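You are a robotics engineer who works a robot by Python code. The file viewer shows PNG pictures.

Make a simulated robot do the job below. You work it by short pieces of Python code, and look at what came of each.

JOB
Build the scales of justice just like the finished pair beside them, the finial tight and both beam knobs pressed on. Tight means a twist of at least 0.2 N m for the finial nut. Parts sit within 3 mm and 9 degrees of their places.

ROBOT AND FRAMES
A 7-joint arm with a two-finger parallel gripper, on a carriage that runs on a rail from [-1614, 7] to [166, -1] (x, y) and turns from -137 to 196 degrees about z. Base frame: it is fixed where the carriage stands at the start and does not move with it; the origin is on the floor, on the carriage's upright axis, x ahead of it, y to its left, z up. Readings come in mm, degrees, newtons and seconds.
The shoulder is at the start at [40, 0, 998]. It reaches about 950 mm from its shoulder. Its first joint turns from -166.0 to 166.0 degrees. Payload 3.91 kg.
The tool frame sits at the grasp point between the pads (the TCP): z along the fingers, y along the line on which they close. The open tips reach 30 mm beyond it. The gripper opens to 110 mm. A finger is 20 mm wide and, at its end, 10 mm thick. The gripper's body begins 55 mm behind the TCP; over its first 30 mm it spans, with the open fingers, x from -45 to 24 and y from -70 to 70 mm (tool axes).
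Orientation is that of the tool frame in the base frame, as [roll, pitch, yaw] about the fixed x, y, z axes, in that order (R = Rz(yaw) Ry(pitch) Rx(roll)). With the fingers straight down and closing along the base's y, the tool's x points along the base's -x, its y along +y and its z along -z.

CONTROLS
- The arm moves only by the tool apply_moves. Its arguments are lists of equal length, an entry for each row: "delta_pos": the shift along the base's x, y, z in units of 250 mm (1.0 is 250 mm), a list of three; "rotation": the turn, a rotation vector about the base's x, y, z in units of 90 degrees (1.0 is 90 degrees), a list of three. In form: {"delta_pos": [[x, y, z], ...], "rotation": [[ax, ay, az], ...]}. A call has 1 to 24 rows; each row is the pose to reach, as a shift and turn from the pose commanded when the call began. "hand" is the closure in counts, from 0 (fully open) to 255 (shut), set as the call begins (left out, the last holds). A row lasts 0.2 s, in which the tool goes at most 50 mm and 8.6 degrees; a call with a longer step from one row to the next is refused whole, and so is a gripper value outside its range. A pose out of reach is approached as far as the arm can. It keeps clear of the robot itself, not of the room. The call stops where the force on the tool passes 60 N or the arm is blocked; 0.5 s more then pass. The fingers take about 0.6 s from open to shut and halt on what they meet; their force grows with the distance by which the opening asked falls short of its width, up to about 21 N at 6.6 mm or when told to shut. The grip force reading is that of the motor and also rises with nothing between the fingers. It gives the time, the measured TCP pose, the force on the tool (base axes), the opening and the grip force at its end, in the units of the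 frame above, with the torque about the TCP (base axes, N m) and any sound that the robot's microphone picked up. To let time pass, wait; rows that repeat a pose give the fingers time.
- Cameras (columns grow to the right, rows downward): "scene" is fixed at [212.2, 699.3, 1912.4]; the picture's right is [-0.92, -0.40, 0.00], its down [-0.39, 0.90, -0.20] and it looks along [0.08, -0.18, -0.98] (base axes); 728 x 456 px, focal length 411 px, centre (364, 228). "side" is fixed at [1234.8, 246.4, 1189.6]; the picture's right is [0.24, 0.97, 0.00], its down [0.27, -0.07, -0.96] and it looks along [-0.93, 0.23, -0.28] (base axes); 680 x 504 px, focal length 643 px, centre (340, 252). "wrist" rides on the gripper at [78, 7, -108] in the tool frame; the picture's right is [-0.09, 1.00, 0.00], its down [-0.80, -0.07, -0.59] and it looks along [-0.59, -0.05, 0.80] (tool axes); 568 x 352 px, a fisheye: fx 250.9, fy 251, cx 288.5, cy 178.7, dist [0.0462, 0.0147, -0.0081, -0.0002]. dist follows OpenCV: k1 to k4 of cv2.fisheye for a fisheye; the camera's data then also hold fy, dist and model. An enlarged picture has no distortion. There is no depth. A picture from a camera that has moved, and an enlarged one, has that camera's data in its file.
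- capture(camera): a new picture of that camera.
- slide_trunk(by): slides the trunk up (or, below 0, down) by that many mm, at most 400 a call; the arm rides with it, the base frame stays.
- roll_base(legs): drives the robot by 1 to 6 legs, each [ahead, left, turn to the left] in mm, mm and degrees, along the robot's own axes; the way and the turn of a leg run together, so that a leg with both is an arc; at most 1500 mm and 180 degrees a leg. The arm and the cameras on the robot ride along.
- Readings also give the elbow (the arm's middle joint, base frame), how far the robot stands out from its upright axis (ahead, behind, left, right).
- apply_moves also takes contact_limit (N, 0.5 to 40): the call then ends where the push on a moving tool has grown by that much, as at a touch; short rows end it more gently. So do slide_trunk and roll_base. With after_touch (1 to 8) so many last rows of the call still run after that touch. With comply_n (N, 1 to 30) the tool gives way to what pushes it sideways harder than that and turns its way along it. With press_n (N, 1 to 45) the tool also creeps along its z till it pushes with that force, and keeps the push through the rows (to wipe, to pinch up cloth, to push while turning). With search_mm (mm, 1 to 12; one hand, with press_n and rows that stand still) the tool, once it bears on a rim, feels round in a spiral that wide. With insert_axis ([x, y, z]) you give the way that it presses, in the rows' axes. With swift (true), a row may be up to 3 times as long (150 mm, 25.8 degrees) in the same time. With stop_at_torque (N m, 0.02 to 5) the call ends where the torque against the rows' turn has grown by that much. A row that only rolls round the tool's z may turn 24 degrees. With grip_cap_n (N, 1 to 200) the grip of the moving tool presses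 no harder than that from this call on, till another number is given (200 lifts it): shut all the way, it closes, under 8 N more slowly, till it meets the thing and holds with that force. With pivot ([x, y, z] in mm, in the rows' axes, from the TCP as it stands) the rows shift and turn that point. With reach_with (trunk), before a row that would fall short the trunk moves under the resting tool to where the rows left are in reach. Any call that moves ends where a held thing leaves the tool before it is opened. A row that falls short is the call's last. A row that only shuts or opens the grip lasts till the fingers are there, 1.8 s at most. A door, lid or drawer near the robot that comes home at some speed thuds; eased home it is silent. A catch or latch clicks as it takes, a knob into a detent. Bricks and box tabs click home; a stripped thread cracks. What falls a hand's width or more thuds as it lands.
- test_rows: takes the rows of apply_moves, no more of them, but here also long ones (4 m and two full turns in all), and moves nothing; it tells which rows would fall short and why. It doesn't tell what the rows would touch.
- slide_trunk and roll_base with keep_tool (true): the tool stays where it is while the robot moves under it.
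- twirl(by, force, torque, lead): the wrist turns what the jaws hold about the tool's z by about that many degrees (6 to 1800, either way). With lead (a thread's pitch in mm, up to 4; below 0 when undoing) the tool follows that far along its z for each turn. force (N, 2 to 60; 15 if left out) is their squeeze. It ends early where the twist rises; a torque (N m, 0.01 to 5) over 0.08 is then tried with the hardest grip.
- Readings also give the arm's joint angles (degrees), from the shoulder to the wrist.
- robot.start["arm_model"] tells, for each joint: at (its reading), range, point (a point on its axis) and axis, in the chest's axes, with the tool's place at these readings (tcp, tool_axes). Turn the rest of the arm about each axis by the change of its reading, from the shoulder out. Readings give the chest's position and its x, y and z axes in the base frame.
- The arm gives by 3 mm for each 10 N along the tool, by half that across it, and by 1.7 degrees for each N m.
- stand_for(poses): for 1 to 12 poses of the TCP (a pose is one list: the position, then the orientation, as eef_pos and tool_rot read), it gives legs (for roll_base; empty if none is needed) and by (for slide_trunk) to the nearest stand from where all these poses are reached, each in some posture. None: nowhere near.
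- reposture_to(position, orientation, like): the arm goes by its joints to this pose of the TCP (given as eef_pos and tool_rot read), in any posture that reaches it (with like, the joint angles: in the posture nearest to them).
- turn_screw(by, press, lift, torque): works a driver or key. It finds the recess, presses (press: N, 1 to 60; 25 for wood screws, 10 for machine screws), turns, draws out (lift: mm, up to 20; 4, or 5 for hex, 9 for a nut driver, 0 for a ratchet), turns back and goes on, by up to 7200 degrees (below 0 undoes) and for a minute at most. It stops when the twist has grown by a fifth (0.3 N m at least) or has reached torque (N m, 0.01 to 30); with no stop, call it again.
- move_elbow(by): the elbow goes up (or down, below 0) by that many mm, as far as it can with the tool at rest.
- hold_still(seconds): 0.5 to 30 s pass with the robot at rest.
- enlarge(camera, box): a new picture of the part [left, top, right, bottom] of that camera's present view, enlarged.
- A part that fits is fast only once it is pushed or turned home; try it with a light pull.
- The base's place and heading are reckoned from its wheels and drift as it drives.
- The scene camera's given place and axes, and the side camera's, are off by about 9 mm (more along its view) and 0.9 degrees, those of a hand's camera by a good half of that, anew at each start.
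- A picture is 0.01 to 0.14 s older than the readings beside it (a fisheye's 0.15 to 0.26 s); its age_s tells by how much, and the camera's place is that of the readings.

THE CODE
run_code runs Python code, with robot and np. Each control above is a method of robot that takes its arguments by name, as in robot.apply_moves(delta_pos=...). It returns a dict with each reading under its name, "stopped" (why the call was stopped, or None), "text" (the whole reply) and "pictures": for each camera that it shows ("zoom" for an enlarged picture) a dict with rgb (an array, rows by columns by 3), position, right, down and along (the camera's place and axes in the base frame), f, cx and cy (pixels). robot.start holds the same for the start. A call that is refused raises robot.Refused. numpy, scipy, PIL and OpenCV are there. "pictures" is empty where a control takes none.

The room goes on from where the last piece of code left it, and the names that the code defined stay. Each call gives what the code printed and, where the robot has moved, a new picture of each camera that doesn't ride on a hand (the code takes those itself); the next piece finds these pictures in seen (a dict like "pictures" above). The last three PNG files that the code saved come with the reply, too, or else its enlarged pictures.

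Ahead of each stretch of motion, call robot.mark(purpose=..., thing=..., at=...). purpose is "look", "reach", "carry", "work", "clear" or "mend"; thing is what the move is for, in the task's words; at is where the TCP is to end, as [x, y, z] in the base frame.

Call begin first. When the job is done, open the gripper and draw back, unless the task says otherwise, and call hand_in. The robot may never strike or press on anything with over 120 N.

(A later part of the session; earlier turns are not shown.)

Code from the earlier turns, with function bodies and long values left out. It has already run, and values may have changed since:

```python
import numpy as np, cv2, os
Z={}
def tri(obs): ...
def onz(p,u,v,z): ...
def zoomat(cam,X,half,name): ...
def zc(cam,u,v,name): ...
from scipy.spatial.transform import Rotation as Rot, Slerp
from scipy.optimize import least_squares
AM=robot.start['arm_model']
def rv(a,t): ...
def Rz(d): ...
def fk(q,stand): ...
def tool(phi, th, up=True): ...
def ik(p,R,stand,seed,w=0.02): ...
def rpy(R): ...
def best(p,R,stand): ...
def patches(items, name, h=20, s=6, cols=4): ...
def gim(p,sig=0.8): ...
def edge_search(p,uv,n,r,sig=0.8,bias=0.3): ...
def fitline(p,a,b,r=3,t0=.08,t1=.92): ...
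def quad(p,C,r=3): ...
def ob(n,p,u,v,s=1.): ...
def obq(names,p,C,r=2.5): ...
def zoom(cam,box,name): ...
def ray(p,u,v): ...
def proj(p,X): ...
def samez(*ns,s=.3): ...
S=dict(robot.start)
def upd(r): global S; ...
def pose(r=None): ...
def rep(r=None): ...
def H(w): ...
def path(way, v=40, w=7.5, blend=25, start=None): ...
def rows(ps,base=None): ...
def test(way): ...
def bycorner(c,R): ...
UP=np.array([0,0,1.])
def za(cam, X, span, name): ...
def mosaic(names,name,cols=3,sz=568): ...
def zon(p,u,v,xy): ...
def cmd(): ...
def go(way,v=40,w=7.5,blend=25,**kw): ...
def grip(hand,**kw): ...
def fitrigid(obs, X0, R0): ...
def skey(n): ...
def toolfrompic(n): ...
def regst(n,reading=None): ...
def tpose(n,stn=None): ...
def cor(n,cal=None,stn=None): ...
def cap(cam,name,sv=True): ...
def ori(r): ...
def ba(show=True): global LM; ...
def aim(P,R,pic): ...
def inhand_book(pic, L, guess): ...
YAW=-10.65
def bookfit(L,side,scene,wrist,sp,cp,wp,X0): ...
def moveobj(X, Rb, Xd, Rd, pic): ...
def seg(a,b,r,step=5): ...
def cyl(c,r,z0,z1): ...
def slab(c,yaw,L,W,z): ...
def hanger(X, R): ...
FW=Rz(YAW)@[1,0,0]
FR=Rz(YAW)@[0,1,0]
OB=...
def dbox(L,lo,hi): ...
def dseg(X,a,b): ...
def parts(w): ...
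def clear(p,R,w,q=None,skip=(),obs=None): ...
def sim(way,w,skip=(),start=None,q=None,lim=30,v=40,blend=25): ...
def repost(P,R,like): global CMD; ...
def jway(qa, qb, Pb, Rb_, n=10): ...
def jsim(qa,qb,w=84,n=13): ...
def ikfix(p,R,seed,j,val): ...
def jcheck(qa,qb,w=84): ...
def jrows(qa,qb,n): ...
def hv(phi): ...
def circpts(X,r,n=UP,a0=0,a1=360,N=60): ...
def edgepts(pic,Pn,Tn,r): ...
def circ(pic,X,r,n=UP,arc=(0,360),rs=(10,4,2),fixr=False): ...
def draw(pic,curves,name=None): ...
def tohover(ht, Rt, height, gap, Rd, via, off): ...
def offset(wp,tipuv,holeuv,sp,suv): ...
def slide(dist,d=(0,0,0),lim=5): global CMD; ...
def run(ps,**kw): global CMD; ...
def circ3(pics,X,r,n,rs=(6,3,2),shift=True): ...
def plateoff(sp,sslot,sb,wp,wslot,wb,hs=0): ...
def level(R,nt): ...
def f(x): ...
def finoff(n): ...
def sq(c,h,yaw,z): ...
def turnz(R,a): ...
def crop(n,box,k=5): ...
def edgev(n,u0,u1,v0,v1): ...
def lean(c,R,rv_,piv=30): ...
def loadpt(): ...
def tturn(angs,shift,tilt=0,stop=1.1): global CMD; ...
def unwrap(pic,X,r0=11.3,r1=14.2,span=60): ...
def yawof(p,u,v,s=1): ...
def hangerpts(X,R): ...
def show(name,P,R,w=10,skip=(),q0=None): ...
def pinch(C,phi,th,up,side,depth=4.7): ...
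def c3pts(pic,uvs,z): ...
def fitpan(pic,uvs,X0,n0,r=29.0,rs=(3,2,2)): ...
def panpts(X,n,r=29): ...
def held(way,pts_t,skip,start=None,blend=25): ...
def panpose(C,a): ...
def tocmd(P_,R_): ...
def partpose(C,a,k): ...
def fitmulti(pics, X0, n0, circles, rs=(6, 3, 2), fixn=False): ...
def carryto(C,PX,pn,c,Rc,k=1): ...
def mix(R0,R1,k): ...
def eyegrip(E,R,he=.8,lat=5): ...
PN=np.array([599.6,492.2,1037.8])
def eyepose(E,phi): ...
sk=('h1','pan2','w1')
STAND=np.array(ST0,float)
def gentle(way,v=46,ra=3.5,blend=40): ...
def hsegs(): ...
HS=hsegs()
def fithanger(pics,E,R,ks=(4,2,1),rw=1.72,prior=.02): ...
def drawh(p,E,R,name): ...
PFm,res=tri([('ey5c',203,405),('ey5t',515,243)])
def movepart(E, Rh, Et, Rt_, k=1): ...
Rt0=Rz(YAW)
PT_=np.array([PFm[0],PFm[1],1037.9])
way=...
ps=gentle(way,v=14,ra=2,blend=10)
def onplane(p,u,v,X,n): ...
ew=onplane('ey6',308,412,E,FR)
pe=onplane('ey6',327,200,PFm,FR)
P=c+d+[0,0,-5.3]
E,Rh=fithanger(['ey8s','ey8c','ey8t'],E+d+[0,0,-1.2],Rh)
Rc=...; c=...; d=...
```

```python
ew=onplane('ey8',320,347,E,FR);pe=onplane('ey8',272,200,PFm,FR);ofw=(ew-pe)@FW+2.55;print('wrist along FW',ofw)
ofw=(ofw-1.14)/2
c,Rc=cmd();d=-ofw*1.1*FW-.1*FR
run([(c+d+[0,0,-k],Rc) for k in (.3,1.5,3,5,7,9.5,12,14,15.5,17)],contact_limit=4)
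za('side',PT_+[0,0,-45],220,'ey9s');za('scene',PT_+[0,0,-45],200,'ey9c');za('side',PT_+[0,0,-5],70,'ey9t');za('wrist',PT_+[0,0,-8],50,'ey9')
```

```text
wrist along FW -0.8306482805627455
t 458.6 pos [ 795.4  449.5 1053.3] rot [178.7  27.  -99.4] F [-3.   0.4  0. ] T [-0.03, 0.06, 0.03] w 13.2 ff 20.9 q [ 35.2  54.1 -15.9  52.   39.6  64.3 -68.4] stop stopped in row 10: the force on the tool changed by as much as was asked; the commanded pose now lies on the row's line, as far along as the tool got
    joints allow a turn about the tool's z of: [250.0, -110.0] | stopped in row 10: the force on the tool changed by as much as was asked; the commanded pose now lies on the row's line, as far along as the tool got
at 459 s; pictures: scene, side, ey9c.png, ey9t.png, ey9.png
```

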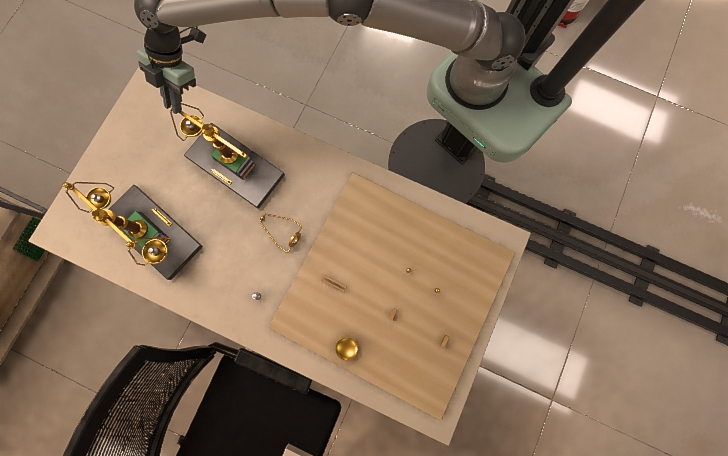

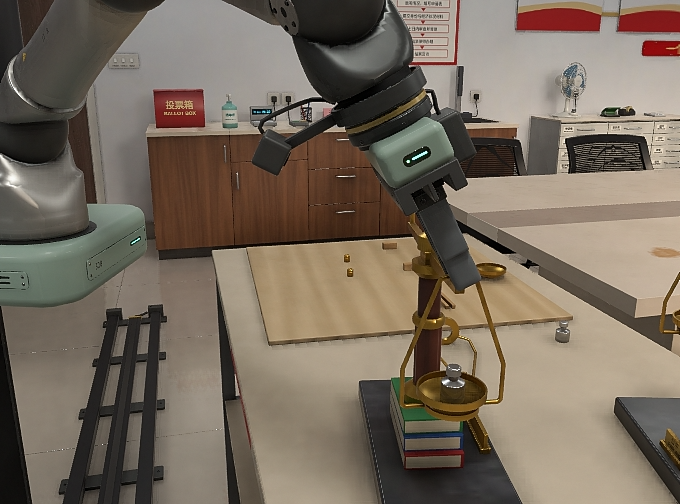

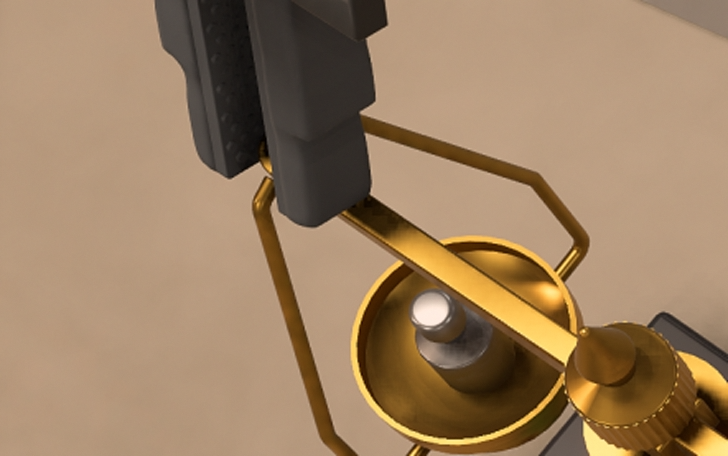

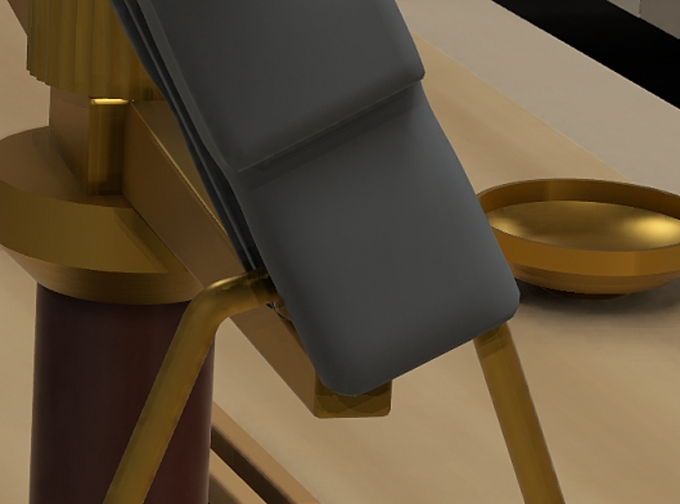

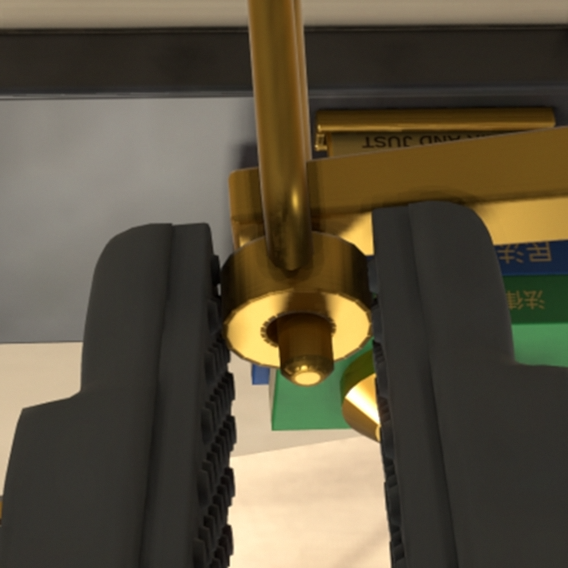

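```python
E,Rh=fithanger(['ey9s','ey9c'],PT_+[0,0,-12.5],Rh);print('eye - pin',(E-PFm)@np.stack([FW,FR,UP],1))
c,Rc=pose()
robot.mark(purpose='clear',thing='hanger',at=(c-Rc[:,2]*45).tolist())
run([(c,Rc)]*2,hand=255,grip_cap_n=1.2)
run([(c+[0,0,.5],Rc),(c+[0,0,2],Rc)],hand=H(26),grip_cap_n=200)
za('side',PT_+[0,0,-55],220,'ez1s');za('scene',PT_+[0,0,-55],200,'ez1c');za('wrist',PT_+[0,0,-8],50,'ez1')
E,Rh=fithanger(['ez1s','ez1c'],PT_+[0,0,-15],Rh);print('eye - pin',(E-PFm)@np.stack([FW,FR,UP],1))
```

```text
hanger fit n 124 med 0.07 eye [ 797.4   455.27 1027.25] axis tilt [ 0.6  -0.08] yaw -10.23
eye - pin [  0.46   0.52 -10.81]
t 459.5 pos [ 795.5  449.8 1053.3] rot [178.6  26.9 -99.4] F [-2.2  1.9 -0.3] T [0.04, 0.0, 0.01] w 13.8 ff 2.2 q [ 35.3  54.3 -15.8  51.7  39.5  64.6 -68.3] stop None
    mean force: [-2.55, -0.06, -0.16] | joints allow a turn about the tool's z of: [250.0, -110.0]
   err [0.1 0.3 0. ] [-0.08  0.1   0.05]
t 460.5 pos [ 797.8  447.3 1055.1] rot [178.6  27.  -99.4] F [-0.6  0.1  0.6] T [0.0, 0.0, -0.03] w 25.8 ff 0.1 q [ 35.5  54.3 -15.8  51.3  39.5  64.9 -68.2] stop None
    joints allow a turn about the tool's z of: [250.0, -110.0]
   err [ 2.4 -2.2 -0.2] [0.01 0.09 0.05]
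hanger fit n 127 med 0.07 eye [ 797.1   455.41 1023.35] axis tilt [-0.04  0.04] yaw -9.86
eye - pin [  0.14   0.61 -14.71]
at 461 s; pictures: scene, side, ez1s.png, ez1c.png, ez1.png
```

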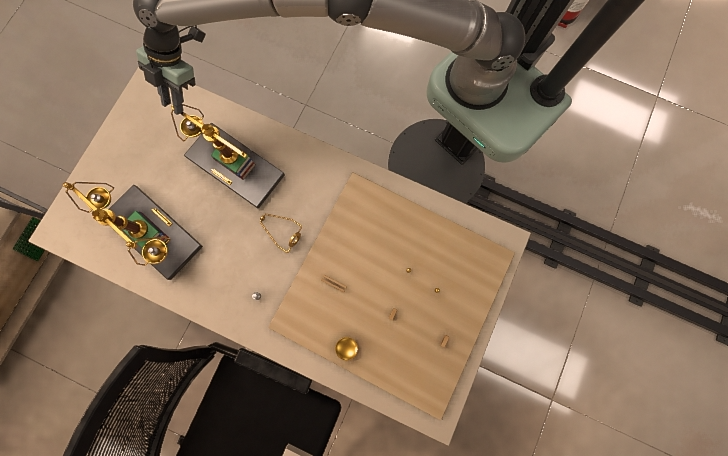

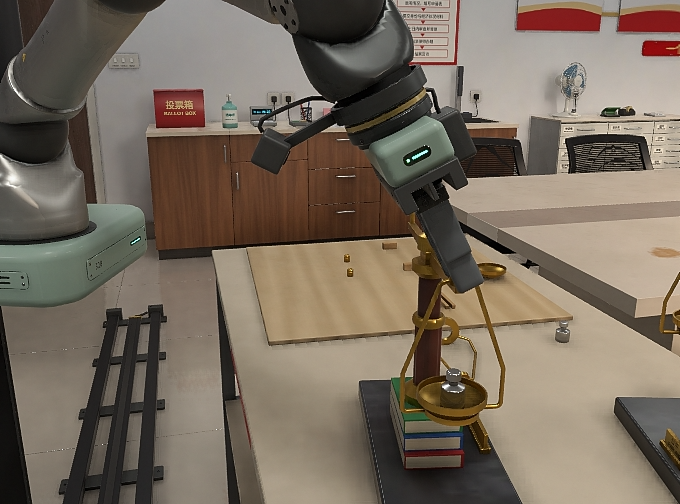

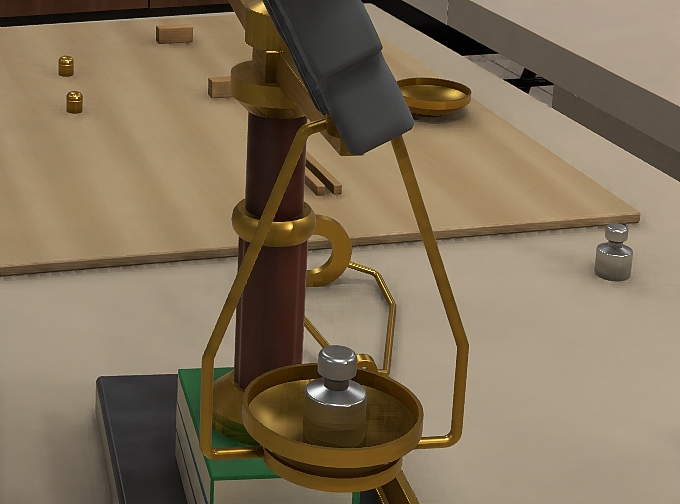

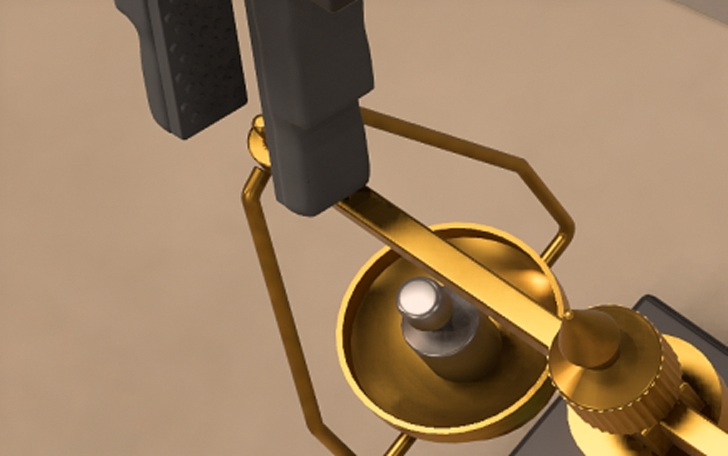

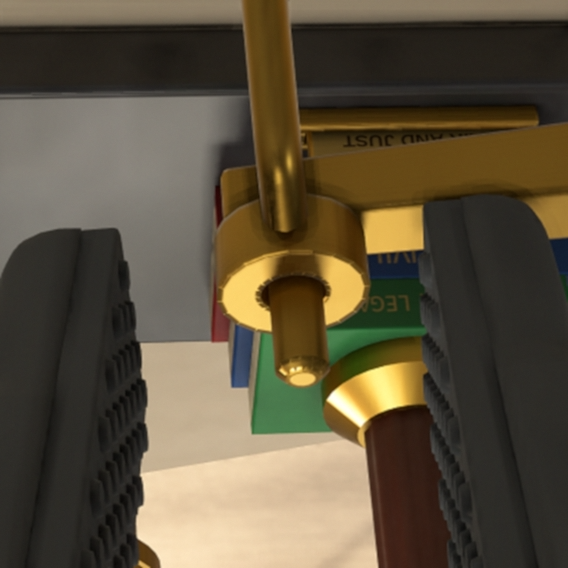

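```python
OB['h1']=hangerpts(E-112.2*Rh[:,2],Rh);OB['pan2']=panpts(E-[0,0,94],UP);OB['w1']=np.array([[*E[:2],E[2]-112+z_,r_] for z_,r_ in((13,9.8),(17,9.8),(30,6))])
EF,RF=E.copy(),Rh.copy()
za('scene',[500,595,815],200,'l1c');za('side',[500,595,820],130,'l1s')
a=np.array([559,584,809.])-[449,602,821];a/=np.linalg.norm(a);w_=np.cross(UP,a);w_/=np.linalg.norm(w_);w_=w_*np.cos(.43)-np.cross(a,w_)*np.sin(.43)
R2=np.stack([np.cross(w_,a),w_,a],1);E2=np.array([556,584.5,809.])
E2,R2=fithanger(['l1c','g2','f13','l1s'],E2,R2,ks=(8,5,3,2,1),prior=.005)
print(R2);drawh('l1c',E2,R2,'d1');drawh('g2',E2,R2,'d2');drawh('l1s',E2,R2,'d3')
```

```text
hanger fit n 226 med 0.29 eye [556.93 583.46 805.12] axis tilt [56.03 -9.58] yaw -117.99
[[-0.18  0.11  0.98]
 [-0.33  0.93 -0.17]
 [-0.93 -0.35 -0.13]]
at 461 s; pictures: d1.png, d2.png, d3.png
```

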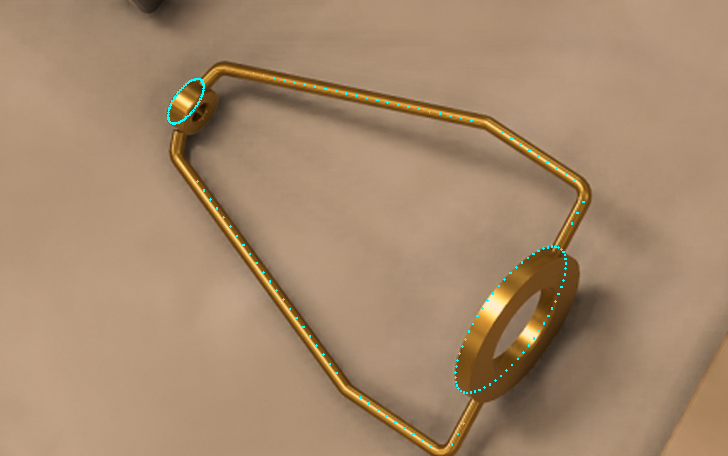

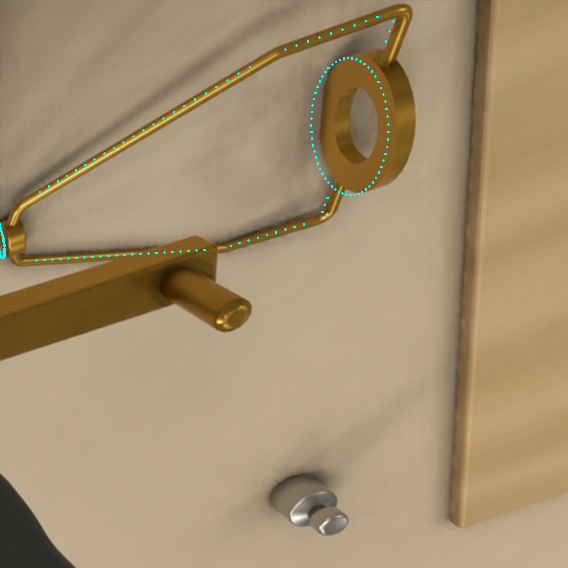

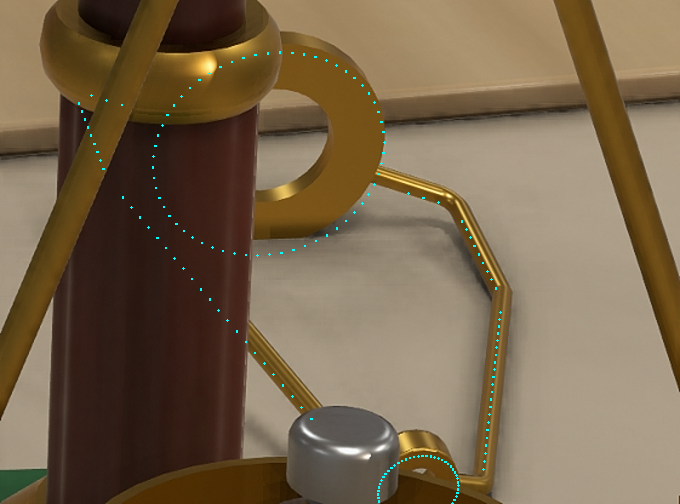

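```python
KP={'s+':[0,13.8,1.3],'k+':[0,42,-75.7],'c+':[0,41.4,-108.6],'s-':[0,-13.8,1.3],'k-':[0,-42,-75.7],'c-':[0,-41.4,-108.6]}
def seedfit(obs,E,R):
    def f(x):
        Rr=Rot.from_rotvec(x[3:]).as_matrix()@R;o=[]
        for p,k,u,v in obs:
            X=E+x[:3]+Rr@KP[k];c_,d=ray(p,u,v);o+=list(np.cross(X-c_,d))
        return np.array(o)
    s=least_squares(f,np.zeros(6),loss='soft_l1');print('seed rms',np.sqrt((s.fun**2).mean()));return E+s.x[:3],Rot.from_rotvec(s.x[3:]).as_matrix()@R
obs=[('l1c','k-',486,121),('l1c','c-',586,189),('l1c','k+',345,388),('l1c','c+',443,452),('l1c','s-',222,68),('l1c','s+',177,153),('l1s','c+',452,195),('l1s','k+',503,288),('l1s','s+',487,481)]
E2,R2=seedfit(obs,E2,R2)
E2,R2=fithanger(['l1c','l1s'],E2,R2,ks=(1.5,1,1),prior=.02)
print(R2,'ring centre',E2-109.7*R2[:,2],'low corner',E2+R2@KP['c+'],E2+R2@KP['k+']);drawh('l1c',E2,R2,'d1');drawh('l1s',E2,R2,'d3')
```

```text
seed rms 0.34503920594393317
hanger fit n 112 med 0.08 eye [556.63 583.6  806.2 ] axis tilt [56.01 -9.61] yaw -118.53
[[-0.18  0.11  0.98]
 [-0.33  0.93 -0.17]
 [-0.93 -0.35 -0.13]] ring centre [449.4  602.   820.23] low corner [455.19 640.32 805.64] [487.42 635.36 801.23]
at 461 s; pictures: d1.png, d3.png
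```

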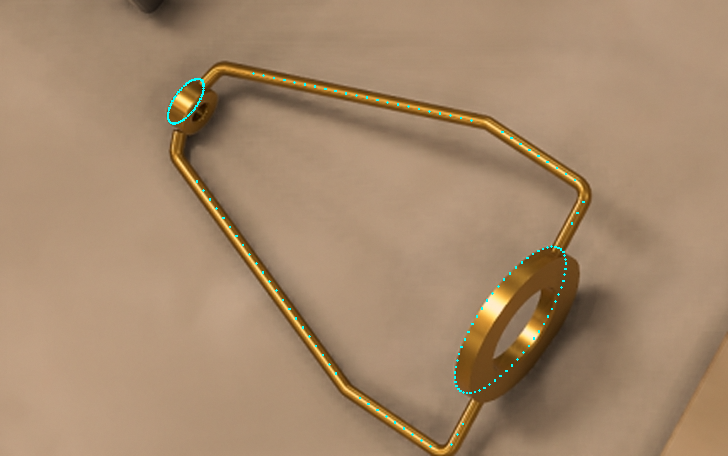

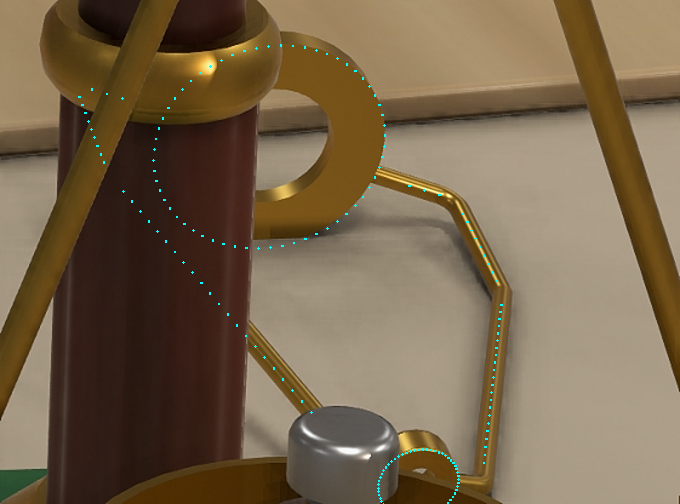

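```python
OB['h2']=hangerpts(E2-112.2*R2[:,2],R2)
def ringgrasp(E,R,beta=0,deep=11.5):
    a=R[:,2];z=-UP-a*(-UP@a);z/=np.linalg.norm(z);z=Rot.from_rotvec(a*np.radians(beta)).as_matrix()@z
    y=-a;x=np.cross(y,z);return E-109.7*a+z*(deep-30),np.stack([x,y,z],1)
c,Rc=cmd()
for beta in(0,12):
    Pr,Rr=ringgrasp(E2,R2,beta);Eh=(E2-Pr)@Rr;Rhh=Rr.T@R2
    def hpose(E,Rw_): R=Rw_@Rhh.T;return np.array(E)-R@Eh,R
    Rfin=Rz(YAW);P_,R_=hpose(PN+[0,0,8],Rfin);print(beta,Pr,Rr[:,2],'final',P_,R_[:,2],R_[:,0])
    w0=[(c-Rc[:,2]*12+[0,0,14],Rc),(c-Rc[:,2]*35+[-10,0,35],Rc),(np.array([640,450,1125.]),mix(Rc,Rr,.4)),(np.array([480,570,1020.]),mix(Rc,Rr,.9)),(Pr-Rr[:,2]*75,Rr),(Pr-Rr[:,2]*48,Rr)]
    q=sim(w0+[(Pr,Rr)],22,lim=30,blend=20)
    w1_=[(Pr+[0,0,35],Rr),(Pr+[0,-20,80],mix(Rr,R_,.3)),(np.array([470,535,935.]),mix(Rr,R_,.75)),hpose(PN-62*FW+8*FR+[0,0,10],Rfin),hpose(PN-28*FW+[0,0,8],Rfin),hpose(PN+[0,0,6],Rfin),hpose(PN-[0,0,14.5],Rfin)]
    q=sim(w1_,5,lim=40,skip=('h2',),start=(Pr,Rr),q=q,blend=20)
    HP2=hangerpts(np.array([0,0,-112.2]),np.eye(3));HP2[:,:3]=Eh+HP2[:,:3]@Rhh.T
    held(w1_[:-1],HP2,('h2',),start=(Pr,Rr),blend=20)
```

```text
0 [451.73 601.6  838.58] [-0.13  0.02 -0.99] final [581.38 489.   936.1 ] [ 0.98  0.17 -0.  ] [ 0.17 -0.98  0.  ]
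18 rows; ik err 0.0 margin 46 jump 8 q [ -1.44  60.42 -16.03  73.95  26.89  52.12 -35.03] {'h1': (8.5, 'tip-', 0), 'h2': (8.5, 'fin+', 17), 'beam': (7.7, 'tip-', 0)}
18 rows; ik err 0.0 margin 3 jump 9 q [-51.48 115.12 -80.97 107.74  14.43   1.57  12.18] {'base': (38.1, 'body', 17)}
held part {'beam': (3.9, 17)}
12 [451.03 597.81 838.18] [-0.09  0.23 -0.97] final [582.44 485.28 936.1 ] [ 0.93  0.37 -0.  ] [ 0.37 -0.93  0.  ]
18 rows; ik err 0.0 margin 47 jump 9 q [  2.03  54.95 -10.88  85.9   35.18  35.31 -45.52] {'h1': (8.5, 'tip-', 0), 'h2': (8.5, 'fin+', 17), 'beam': (7.7, 'tip-', 0)}
18 rows; ik err 0.0 margin 11 jump 9 q [-48.9  107.2  -73.02 114.05  41.68 -22.69 -20.34] {'base': (29.7, 'body', 17)}
held part {'beam': (3.9, 17)}
at 461 s; pictures: none, as the robot has not moved
```

```python
def trace(way,start,q,blend=20,v=40):
    Q=[]
    for p_,R_ in path(way,v=v,blend=blend,start=start):
        q,e=ik(p_,R_,STAND,q,w=.05);Q.append(np.r_[q,e,fk(q,STAND)[2][3]])
    return np.array(Q)
print(fk(np.array(S['joint angles']),STAND)[2],S['elbow'])
STU=STAND.copy()
for dz in(0,-100,-200):
  STAND=STU+[0,0,0,dz]
  for beta in(-15,0,15):
    for flip in(1,-1):
        Pr,Rr=ringgrasp(E2,R2,beta);Rr=Rr*[flip,flip,1];Eh=(E2-Pr)@Rr;Rhh=Rr.T@R2
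        P_,R_=hpose(PN+[0,0,8],Rfin)
        q0,e=ikfix(Pr,Rr,np.array([5,50,0,80,0,50,-20 if flip>0 else 160.]),2,0)
        qf,e2=ikfix(P_,R_,np.array([0,35,0,120,110,60,-110 if flip>0 else 70.]),2,0)
        way=[(Pr+[0,0,35],Rr),(Pr+[0,-20,80],mix(Rr,R_,.3)),(np.array([470,535,935.]),mix(Rr,R_,.75)),hpose(PN-62*FW+8*FR+[0,0,10],Rfin),hpose(PN+[0,0,6],Rfin)]
        Q=trace(way,(Pr,Rr),q0)
        print(dz,beta,flip,'q0',np.round(q0),'natural',np.round(qf),'\n      got',np.round(Q[-1,:7]),'min|j6|',round(np.abs(Q[:,5]).min()),'elbow',np.round(Q[-1,8:]))
STAND=STU.copy()
```

```text
[[ 179.18   37.55  939.3 ]
 [ 179.18   37.55 1099.3 ]
 [ 255.56   89.81 1165.83]
 [ 457.32  215.12 1291.48]
 [ 566.28  267.75 1298.95]
 [ 786.83  355.49 1238.95]
 [ 790.24  387.1  1176.59]] [456.4, 215.7, 1292.3]
0 -15 1 q0 [  6.  69.   0.  55.   3.  73. -19.] natural [  24.  122.    0.   45.   73.  -80. -147.] 
      got [  19.  118.   -7.   49. -104.   89.   34.] min|j6| 56 elbow [ 310.  348. 1279.]
0 -15 -1 q0 [ 25. 131.   0.   1.  -0.  82. 129.] natural [ 33. -93.   0. 177.  94. -54.  90.] 
      got [-109.   58. -147.    2.   44.  -90.  170.] min|j6| 25 elbow [ 462.  258. 1232.]
0 0 1 q0 [ 47. 183.   0. -33.   2.  66.  92.] natural [  68.  233.    0.  -32.  235.   87. -209.] 
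      got [ -63.  118. -137.    2. -161.  103.  130.] min|j6| 66 elbow [ 505.  120. 1281.]
0 0 -1 q0 [ 62. -65.   0. 168.   5. 115. 237.] natural [  82.  -15.    0.  169.  238. -224.  117.] 
      got [ 47.   5. -46. 147. -77. 108. 112.] min|j6| 101 elbow [ 177.  415. 1155.]
0 15 1 q0 [  85.  -18.    0.  148. -160.   23.    8.] natural [280. 167.   0. 156. -25. 368. 294.] 
      got [  46.   99.  -93.  147. -151.  -49.   17.] min|j6| 13 elbow [ 59. 331. 886.]
0 15 -1 q0 [ 109.   29.    0.  128. -144.  346.  139.] natural [-45. -45.   0. 286. 249.  -3.  16.] 
      got [ 74. 118. -75. 136.  78. -45.  92.] min|j6| 45 elbow [  52.  394. 1045.]
-100 -15 1 q0 [128.  82.   0.  75.  34. 200. -74.] natural [ -36.   16.    0.  246.  287.   54. -221.] 
      got [ 101.  118.  -69.   72. -164.  115.   79.] min|j6| 69 elbow [ 132.  309. 1263.]
-100 -15 -1 q0 [-39. -39.   0.  22.  30.  -2. 250.] natural [-22.   1.   0.  17. 103. 208. -66.] 
      got [ -7.   4.  20.  17. -87.  30. 110.] min|j6| 0 elbow [ 381.  281. 1213.]
-100 0 1 q0 [ -18.    4.    0.  -12. -147.  236.   35.] natural [  -7.  138.    0.  149.  146. -129.  -29.] 
      got [ -48.  118. -112.    7. -164.  115.   65.] min|j6| 115 elbow [103. 360. 810.]
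-100 0 -1 q0 [   4.   47.    0.  -46. -144.  229.  179.] natural [  25.   83.    0.  -40.   92. -116.   51.] 
      got [ -43.  115.  -84.    2. -132.  103.  -36.] min|j6| 103 elbow [ -12.  356. 1089.]
-100 15 1 q0 [ 20. 158.   0. 140.  44.  49. -34.] natural [-145.   -6.    0.  153. -175.   44. -121.] 
      got [ 164.   18.   62.  147.  164.   15. -134.] min|j6| 11 elbow [ 89. 313. 751.]
-100 15 -1 q0 [ 35. -91.   0. 326.  51. 100. 114.] natural [ 51.  48.   0. 119.   7.  86. 216.] 
      got [  84.  -38. -147.  119.   76.  115.  -34.] min|j6| 115 elbow [ 463.  177. 1213.]
-200 -15 1 q0 [ 50.  -6.   0. 190.  48. 167.  79.] natural [ 67.  22.   0. 186. 123.  20. -67.] 
      got [ 40.  73. -97. 147.  49. 115.  59.] min|j6| 115 elbow [221. 416. 926.]
-200 -15 -1 q0 [  64.   79.    0.   55. -136.  -29.   45.] natural [ 82. 107.   0.  51. 119. -12. 258.] 
      got [  27.  118.  -87.   59. -135.  -91.  172.] min|j6| 9 elbow [  87.  305. 1156.]
-200 0 1 q0 [  86.  115.    0.   17. -133.  -25.   10.] natural [ -75.   66.    0.  177.  110.  203. -139.] 
      got [  86.  118.  -33.   30.  -75. -115. -132.] min|j6| 52 elbow [ 214.  133. 1267.]
-200 0 -1 q0 [-74.  53.   0. 222.  50.  -8. 156.] natural [ -64.  175.    0.   22.  -12.   -7. -100.] 
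      got [ -34.  118. -106.   20. -103.  115.  154.] min|j6| 115 elbow [ 480.  238. 1022.]
-200 15 1 q0 [ -58.  153.    0.   51. -123.  164.  -55.] natural [-43. -82.   0. 203.  18.  39.  35.] 
      got [-164.  118. -139.   73. -112.   39. -172.] min|j6| 35 elbow [ 374.   83. 1225.]
-200 15 -1 q0 [-35. 181.   0.  28.  69.  52. 264.] natural [-19. -54.   0. 181.  29.  48.  -6.] 
      got [-139.  118. -113.   42.  -87.   77.   97.] min|j6| 63 elbow [ 498.   94. 1102.]
at 461 s; pictures: none, as the robot has not moved
```

```python
q0=np.array(AM['at'],float);print(fk(np.array(S['joint angles']),STAND)[0]-pose()[0])
for dz in(0,-100,-200):
  STAND=STU+[0,0,0,dz]
  for beta in(-15,0,15):
    for flip in(1,-1):
        Pr,Rr=ringgrasp(E2,R2,beta);Rr=Rr*[flip,flip,1];Eh=(E2-Pr)@Rr;Rhh=Rr.T@R2
        P_,R_=hpose(PN+[0,0,8],Rfin)
        qa,e=ikfix(Pr,Rr,np.array([5,50,0,80,0,50,-20 if flip>0 else 160.]),2,0)
        qf,e2=ikfix(P_,R_,np.array([0,35,0,120,110,60,-110 if flip>0 else 70.]),2,0)
        way=[(Pr+[0,0,35],Rr),(Pr+[0,-20,80],mix(Rr,R_,.3)),(np.array([470,535,935.]),mix(Rr,R_,.75)),hpose(PN-62*FW+8*FR+[0,0,10],Rfin),hpose(PN+[0,0,6],Rfin)]
        QQ=trace(way,(Pr,Rr),qa)
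        print(dz,beta,flip,'pick',np.round(qa),'natural',np.round(qf),'\n      got',np.round(QQ[-1,:7]),'min|j6|',round(np.abs(QQ[:,5]).min()),'elbow',np.round(QQ[-1,8:]))
STAND=STU.copy()
```

```text
[-0.97  0.75  1.21]
0 -15 1 pick [  6.  69.   0.  55.   3.  73. -19.] natural [   2.   60.    0.   99.   74.  -84. -110.] 
      got [-42.  88. -63.  99. -53.  32.  59.] min|j6| 32 elbow [  72.  404. 1097.]
0 -15 -1 pick [  6.  69.   0.  55.   3.  73. 161.] natural [  2.  60.   0.  99.  74. -84.  70.] 
      got [-49. 117. -90.  99.  34.  26. 172.] min|j6| 26 elbow [ 51. 354. 928.]
0 0 1 pick [  8.  59.   0.  74.   9.  49. -24.] natural [   6.   57.    0.  109.   55.  -82. -101.] 
      got [-51. 112. -82. 109. -13.   0.  37.] min|j6| 0 elbow [ 31. 356. 950.]
0 0 -1 pick [  8.  59.   0.  74.   9.  49. 156.] natural [  6.  57.   0. 109.  55. -82.  79.] 
      got [-51. 112. -82. 109.  32.   0. 172.] min|j6| 0 elbow [ 31. 356. 949.]
0 15 1 pick [ 10.  53.   0.  89.  25.  28. -41.] natural [ 11.  55.   0. 117.  34. -83. -95.] 
      got [-48. 103. -73. 117.  36. -29. -18.] min|j6| 2 elbow [  42.  380. 1001.]
0 15 -1 pick [ 10.  53.   0.  89.  25.  28. 139.] natural [ 11.  55.   0. 117.  34. -83.  85.] 
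      got [-48. 103. -73. 117.  36. -29. 162.] min|j6| 2 elbow [  42.  380. 1001.]
-100 -15 1 pick [  6.  60.   0.  56.   3.  81. -18.] natural [   2.   47.    0.  104.   75.  -81. -118.] 
      got [-35.  63. -52. 103. -78.  45.  63.] min|j6| 45 elbow [ 117.  383. 1151.]
-100 -15 -1 pick [  6.  60.   0.  56.   3.  81. 162.] natural [  2.  47.   0. 104.  75. -81.  62.] 
      got [-48. 101. -90. 103.  19.  20. 172.] min|j6| 20 elbow [ 38. 384. 924.]
-100 0 1 pick [  8.  50.   0.  74.   8.  58. -23.] natural [   6.   43.    0.  114.   57.  -77. -109.] 
      got [-50. 105. -91. 114. -52.  -7.  66.] min|j6| 1 elbow [ 28. 374. 901.]
-100 0 -1 pick [  8.  50.   0.  74.   8.  58. 157.] natural [  6.  43.   0. 114.  57. -77.  71.] 
      got [-50.  98. -86. 114.  17.  -5. 172.] min|j6| 1 elbow [ 25. 382. 944.]
-100 15 1 pick [ 10.  43.   0.  89.  20.  37. -34.] natural [  11.   40.    0.  122.   35.  -75. -100.] 
      got [-48.  99. -85. 122.   9. -29.   2.] min|j6| 2 elbow [ 35. 385. 935.]
-100 15 -1 pick [ 10.  43.   0.  89.  20.  37. 146.] natural [ 11.  40.   0. 122.  35. -75.  80.] 
      got [-48.  95. -82. 122.  15. -30. 172.] min|j6| 2 elbow [ 36. 390. 964.]
-200 -15 1 pick [  6.  54.   0.  50.   3.  92. -18.] natural [   2.   36.    0.  104.   76.  -79. -129.] 
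      got [-27.  43. -39. 104. -89.  58.  54.] min|j6| 58 elbow [ 171.  317. 1159.]
-200 -15 -1 pick [  6.  54.   0.  50.   3.  92. 162.] natural [  2.  36.   0. 104.  76. -79.  51.] 
      got [-48.  88. -93. 104.   5.  19. 172.] min|j6| 19 elbow [ 36. 391. 916.]
-200 0 1 pick [  8.  43.   0.  70.   7.  69. -21.] natural [   6.   30.    0.  115.   60.  -70. -120.] 
      got [ -28.   38.  -43.  115. -113.   51.   71.] min|j6| 47 elbow [ 167.  295. 1181.]
-200 0 -1 pick [  8.  43.   0.  70.   7.  69. 159.] natural [  6.  30.   0. 115.  60. -70.  60.] 
      got [-50.  85. -92. 115.   3.  -5. 172.] min|j6| 0 elbow [ 24. 385. 935.]
-200 15 1 pick [ 10.  35.   0.  86.  16.  48. -29.] natural [  11.   26.    0.  122.   38.  -64. -109.] 
      got [ -32.   39.  -53.  123. -143.   48.   97.] min|j6| 22 elbow [ 154.  293. 1182.]
-200 15 -1 pick [ 10.  35.   0.  86.  16.  48. 151.] natural [ 11.  26.   0. 122.  38. -64.  71.] 
      got [-48.  82. -91. 123.  -0. -29. 172.] min|j6| 2 elbow [ 36. 387. 954.]
at 461 s; pictures: none, as the robot has not moved
```

```python
import inspect
cap('scene','ov_sc');cap('side','ov_si');cap('wrist','ov_wr')
```

```text
at 461 s; pictures: ov_sc.png, ov_si.png, ov_wr.png
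```

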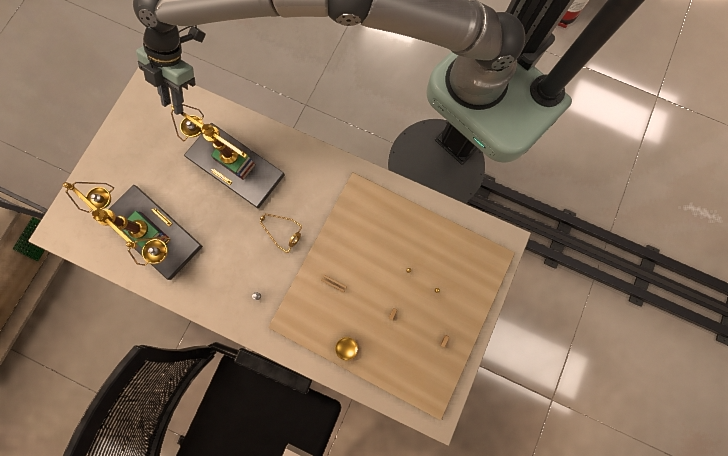

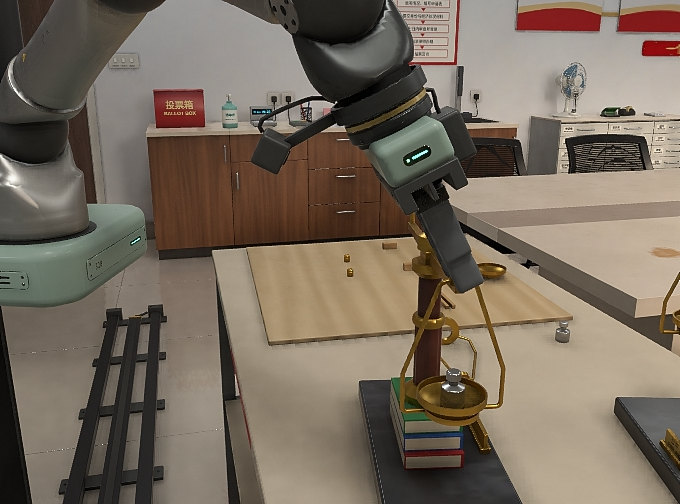

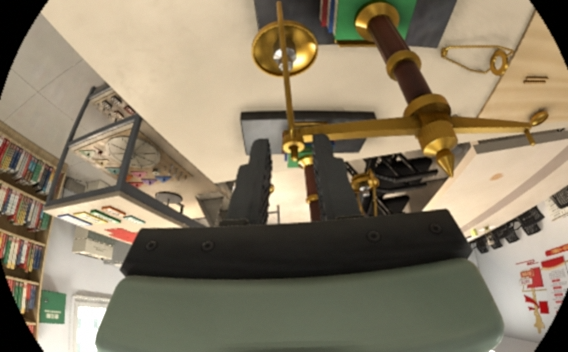

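```python
print(E2,R2)
za('scene',(505,594,815),220,'lh_sc');za('side',(505,594,815),220,'lh_si')
drawh('lh_sc',E2,R2,'d1');drawh('lh_si',E2,R2,'d2')
print(HS.shape, KP)
```

```text
[556.63 583.6  806.2 ] [[-0.18  0.11  0.98]
 [-0.33  0.93 -0.17]
 [-0.93 -0.35 -0.13]]
(68, 6) {'s+': [0, 13.8, 1.3], 'k+': [0, 42, -75.7], 'c+': [0, 41.4, -108.6], 's-': [0, -13.8, 1.3], 'k-': [0, -42, -75.7], 'c-': [0, -41.4, -108.6]}
at 461 s; pictures: lh_si.png, d1.png, d2.png
```

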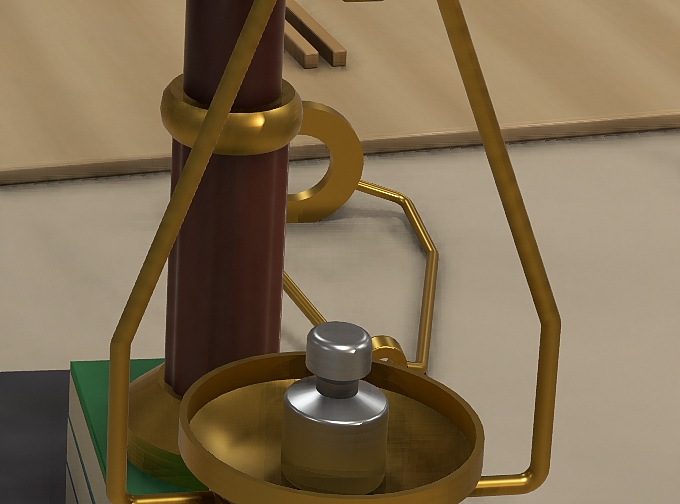

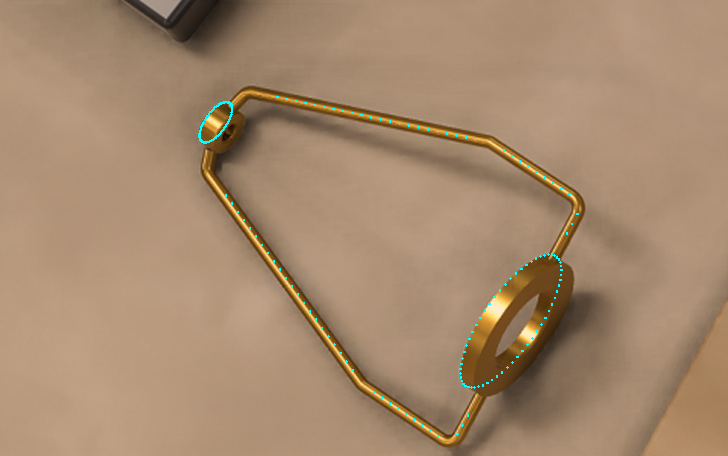

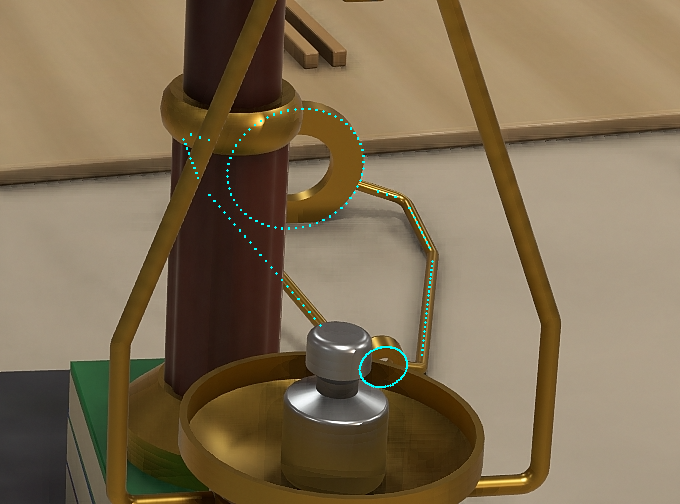

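```python
E2b,R2b=fithanger(['lh_sc','lh_si'],E2+[0,0,2.5],R2,ks=(2,1,1))
print(R2b, E2b-109.7*R2b[:,2])
drawh('lh_sc',E2b,R2b,'d1');drawh('lh_si',E2b,R2b,'d2')
for k,v in KP.items(): print(k,E2b+R2b@v)
```

```text
hanger fit n 113 med 0.11 eye [556.61 583.55 806.43] axis tilt [56.02 -9.56] yaw -118.44
[[-0.18  0.11  0.98]
 [-0.33  0.93 -0.17]
 [-0.93 -0.35 -0.13]] [449.35 601.86 820.39]
s+ [559.45 596.17 801.46]
k+ [487.37 635.27 801.44]
c+ [455.13 640.2  805.84]
s- [556.31 570.49 811.07]
k- [477.83 557.1  830.68]
c- [445.73 563.15 834.66]
at 461 s; pictures: d1.png, d2.png
```

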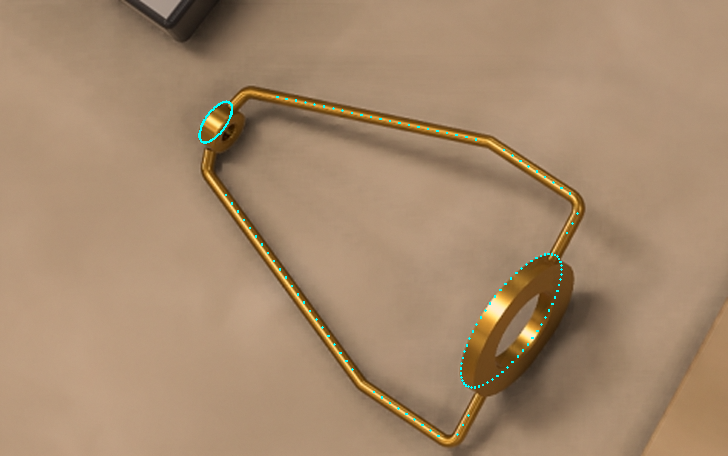

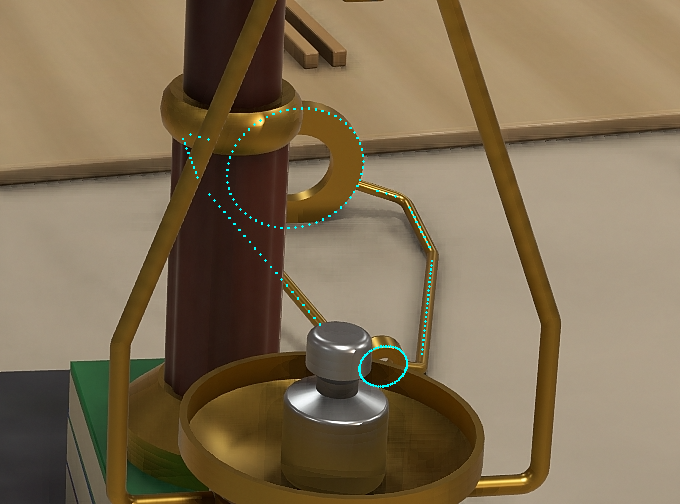

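```python
E2=E2b+[0,0,1.2];R2=R2b
Rfin=Rz(YAW)
c,Rc=cmd()
for beta in(-10,-15,-20):
    Pr,Rr=ringgrasp(E2,R2,beta,deep=11.5);Eh=(E2-Pr)@Rr;Rhh=Rr.T@R2
    w0=[(c-Rc[:,2]*12+[0,0,14],Rc),(c-Rc[:,2]*35+[-10,0,35],Rc),([640,450,1125],mix(Rc,Rr,.4)),([480,570,1020],mix(Rc,Rr,.9)),(Pr-Rr[:,2]*75,Rr),(Pr-Rr[:,2]*48,Rr)]
    print('beta',beta,Pr,Rr[:,2])
    qa=sim(w0+[(Pr,Rr)],22)
    Pf,Rf=hpose(PN+[0,0,6],Rfin)
    w1=[(Pr+[0,0,35],Rr),(Pr+[0,-20,80],mix(Rr,Rf,.3)),([470,535,935],mix(Rr,Rf,.75)),hpose(PN-62*FW+8*FR+[0,0,10],Rfin),hpose(PN-28*FW+[0,0,8],Rfin),hpose(PN+[0,0,6],Rfin),hpose(PN+[0,0,-14.5],Rfin)]
    qb=sim(w1,5,skip=('h2',),start=(Pr,Rr),q=qa)
    Q=trace(w1,(Pr,Rr),qa);print(' minj6',np.abs(Q[:,5]).min(),'elbow',Q[-1,-3:], 'final',Pf,Rf[:,2],Rf[:,0])
    hp=hangerpts(np.zeros(3),np.eye(3));hp[:,2]-=112.2;hp[:,:3]=Eh+hp[:,:3]@Rhh.T
    held(w1[:-1],hp,('h2',),start=(Pr,Rr))
print(Q[::2].round())
```

```text
beta -10 [452.18 604.64 839.66] [-0.15 -0.15 -0.98]
18 rows; ik err 0.0 margin 40 jump 7 q [ -2.3   66.3  -18.36  61.95  22.49  66.94 -29.6 ] {'h1': (8.7, 'tip-', 0), 'h2': (8.3, 'fin-', 17), 'beam': (7.7, 'tip-', 0)}
18 rows; ik err 0.0 margin 9 jump 8 q [-48.77 108.8  -78.78 100.96  -3.82  16.14  25.44] {}
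 minj6 15.560317907630994 elbow [ 40.56 369.04 969.98] final [581.1  492.23 934.1 ] [ 1. -0. -0.] [-0. -1. -0.]
held part {'beam': (3.9, 17)}
beta -15 [452.4  606.2  839.31] [-0.16 -0.23 -0.96]
18 rows; ik err 0.0 margin 31 jump 6 q [ -2.19  69.97 -19.16  54.81  20.91  74.77 -27.49] {'h1': (8.8, 'tip-', 0), 'h2': (8.3, 'fin-', 17), 'beam': (7.7, 'tip-', 0)}
18 rows; ik err 0.0 margin 13 jump 7 q [-46.6  104.69 -76.36  97.13 -10.29  23.71  28.98] {}
 minj6 23.19573771288948 elbow [ 49.37 381.02 994.41] final [581.17 493.85 934.1 ] [ 1.   -0.09 -0.  ] [-0.09 -1.   -0.  ]
held part {'beam': (3.9, 17)}
beta -20 [452.6  607.73 838.83] [-0.18 -0.32 -0.93]
18 rows; ik err 0.0 margin 21 jump 10 q [ -1.7   74.28 -19.83  46.45  19.64  83.13 -25.59] {'h1': (9.0, 'tip-', 0), 'h2': (8.3, 'fin-', 17), 'beam': (7.7, 'tip-', 0)}
18 rows; ik err 0.0 margin 17 jump 7 q [-44.01 100.82 -73.58  93.01 -14.83  31.47  30.8 ] {}
 minj6 31.016685916623967 elbow [  62.2   391.76 1017.57] final [581.39 495.45 934.1 ] [ 0.98 -0.18 -0.  ] [-0.18 -0.98 -0.  ]
held part {'beam': (3.9, 17)}
[[  -2.   73.  -20.   47.   19.   84.  -26.    0.  309.  388. 1177.]
 [  -8.   66.  -25.   57.   15.   77.  -23.    0.  272.  386. 1223.]
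 [ -17.   61.  -32.   68.    8.   68.  -18.    0.  219.  384. 1254.]
 [ -26.   60.  -40.   77.    1.   58.  -10.    0.  166.  383. 1262.]
 [ -36.   64.  -49.   85.   -5.   50.   -1.    0.  110.  383. 1246.]
 [ -45.   71.  -58.   91.  -10.   44.    8.    0.   56.  383. 1205.]
 [ -50.   82.  -66.   95.  -13.   39.   18.    0.   24.  384. 1136.]
 [ -50.   95.  -72.   95.  -15.   36.   27.    0.   21.  382. 1054.]
 [ -44.  100.  -74.   94.  -15.   31.   30.    0.   60.  393. 1026.]]
at 461 s; pictures: none, as the robot has not moved
```

```python
za('scene',(92,558,812),150,'kn_sc');za('side',(92,558,812),150,'kn_si')
zoom('wrist',[225,130,385,230],'md_wr')
print([k for k in Z.keys()][-60:])
```

```text
['ph', 'pis', 'pic', 'pjs', 'pjc', 'wa1', 'wa1s', 'wa2s', 'wa4s', 'wa4c', 'wa5s', 'wa5c', 'wa6', 'wa6s', 'wa6c', 'wa7s', 'wa7c', 'ey1', 'ey1s', 'ey1c', 'ey1w', 'ey2', 'ey2s', 'ey3', 'ey4', 'ey4s', 'ey4c', 'ey5s', 'ey5', 'ey5t', 'ey5c', 'ey6s', 'ey6c', 'ey6t', 'ey6', 'ey7s', 'ey7c', 'ey7t', 'ey7', 'ey8s', 'ey8c', 'ey8t', 'ey8', 'ey9s', 'ey9c', 'ey9t', 'ey9', 'ez1s', 'ez1c', 'ez1', 'l1c', 'l1s', 'ov_sc', 'ov_si', 'ov_wr', 'lh_sc', 'lh_si', 'kn_sc', 'kn_si', 'md_wr']
at 461 s; pictures: kn_sc.png, kn_si.png, md_wr.png
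```

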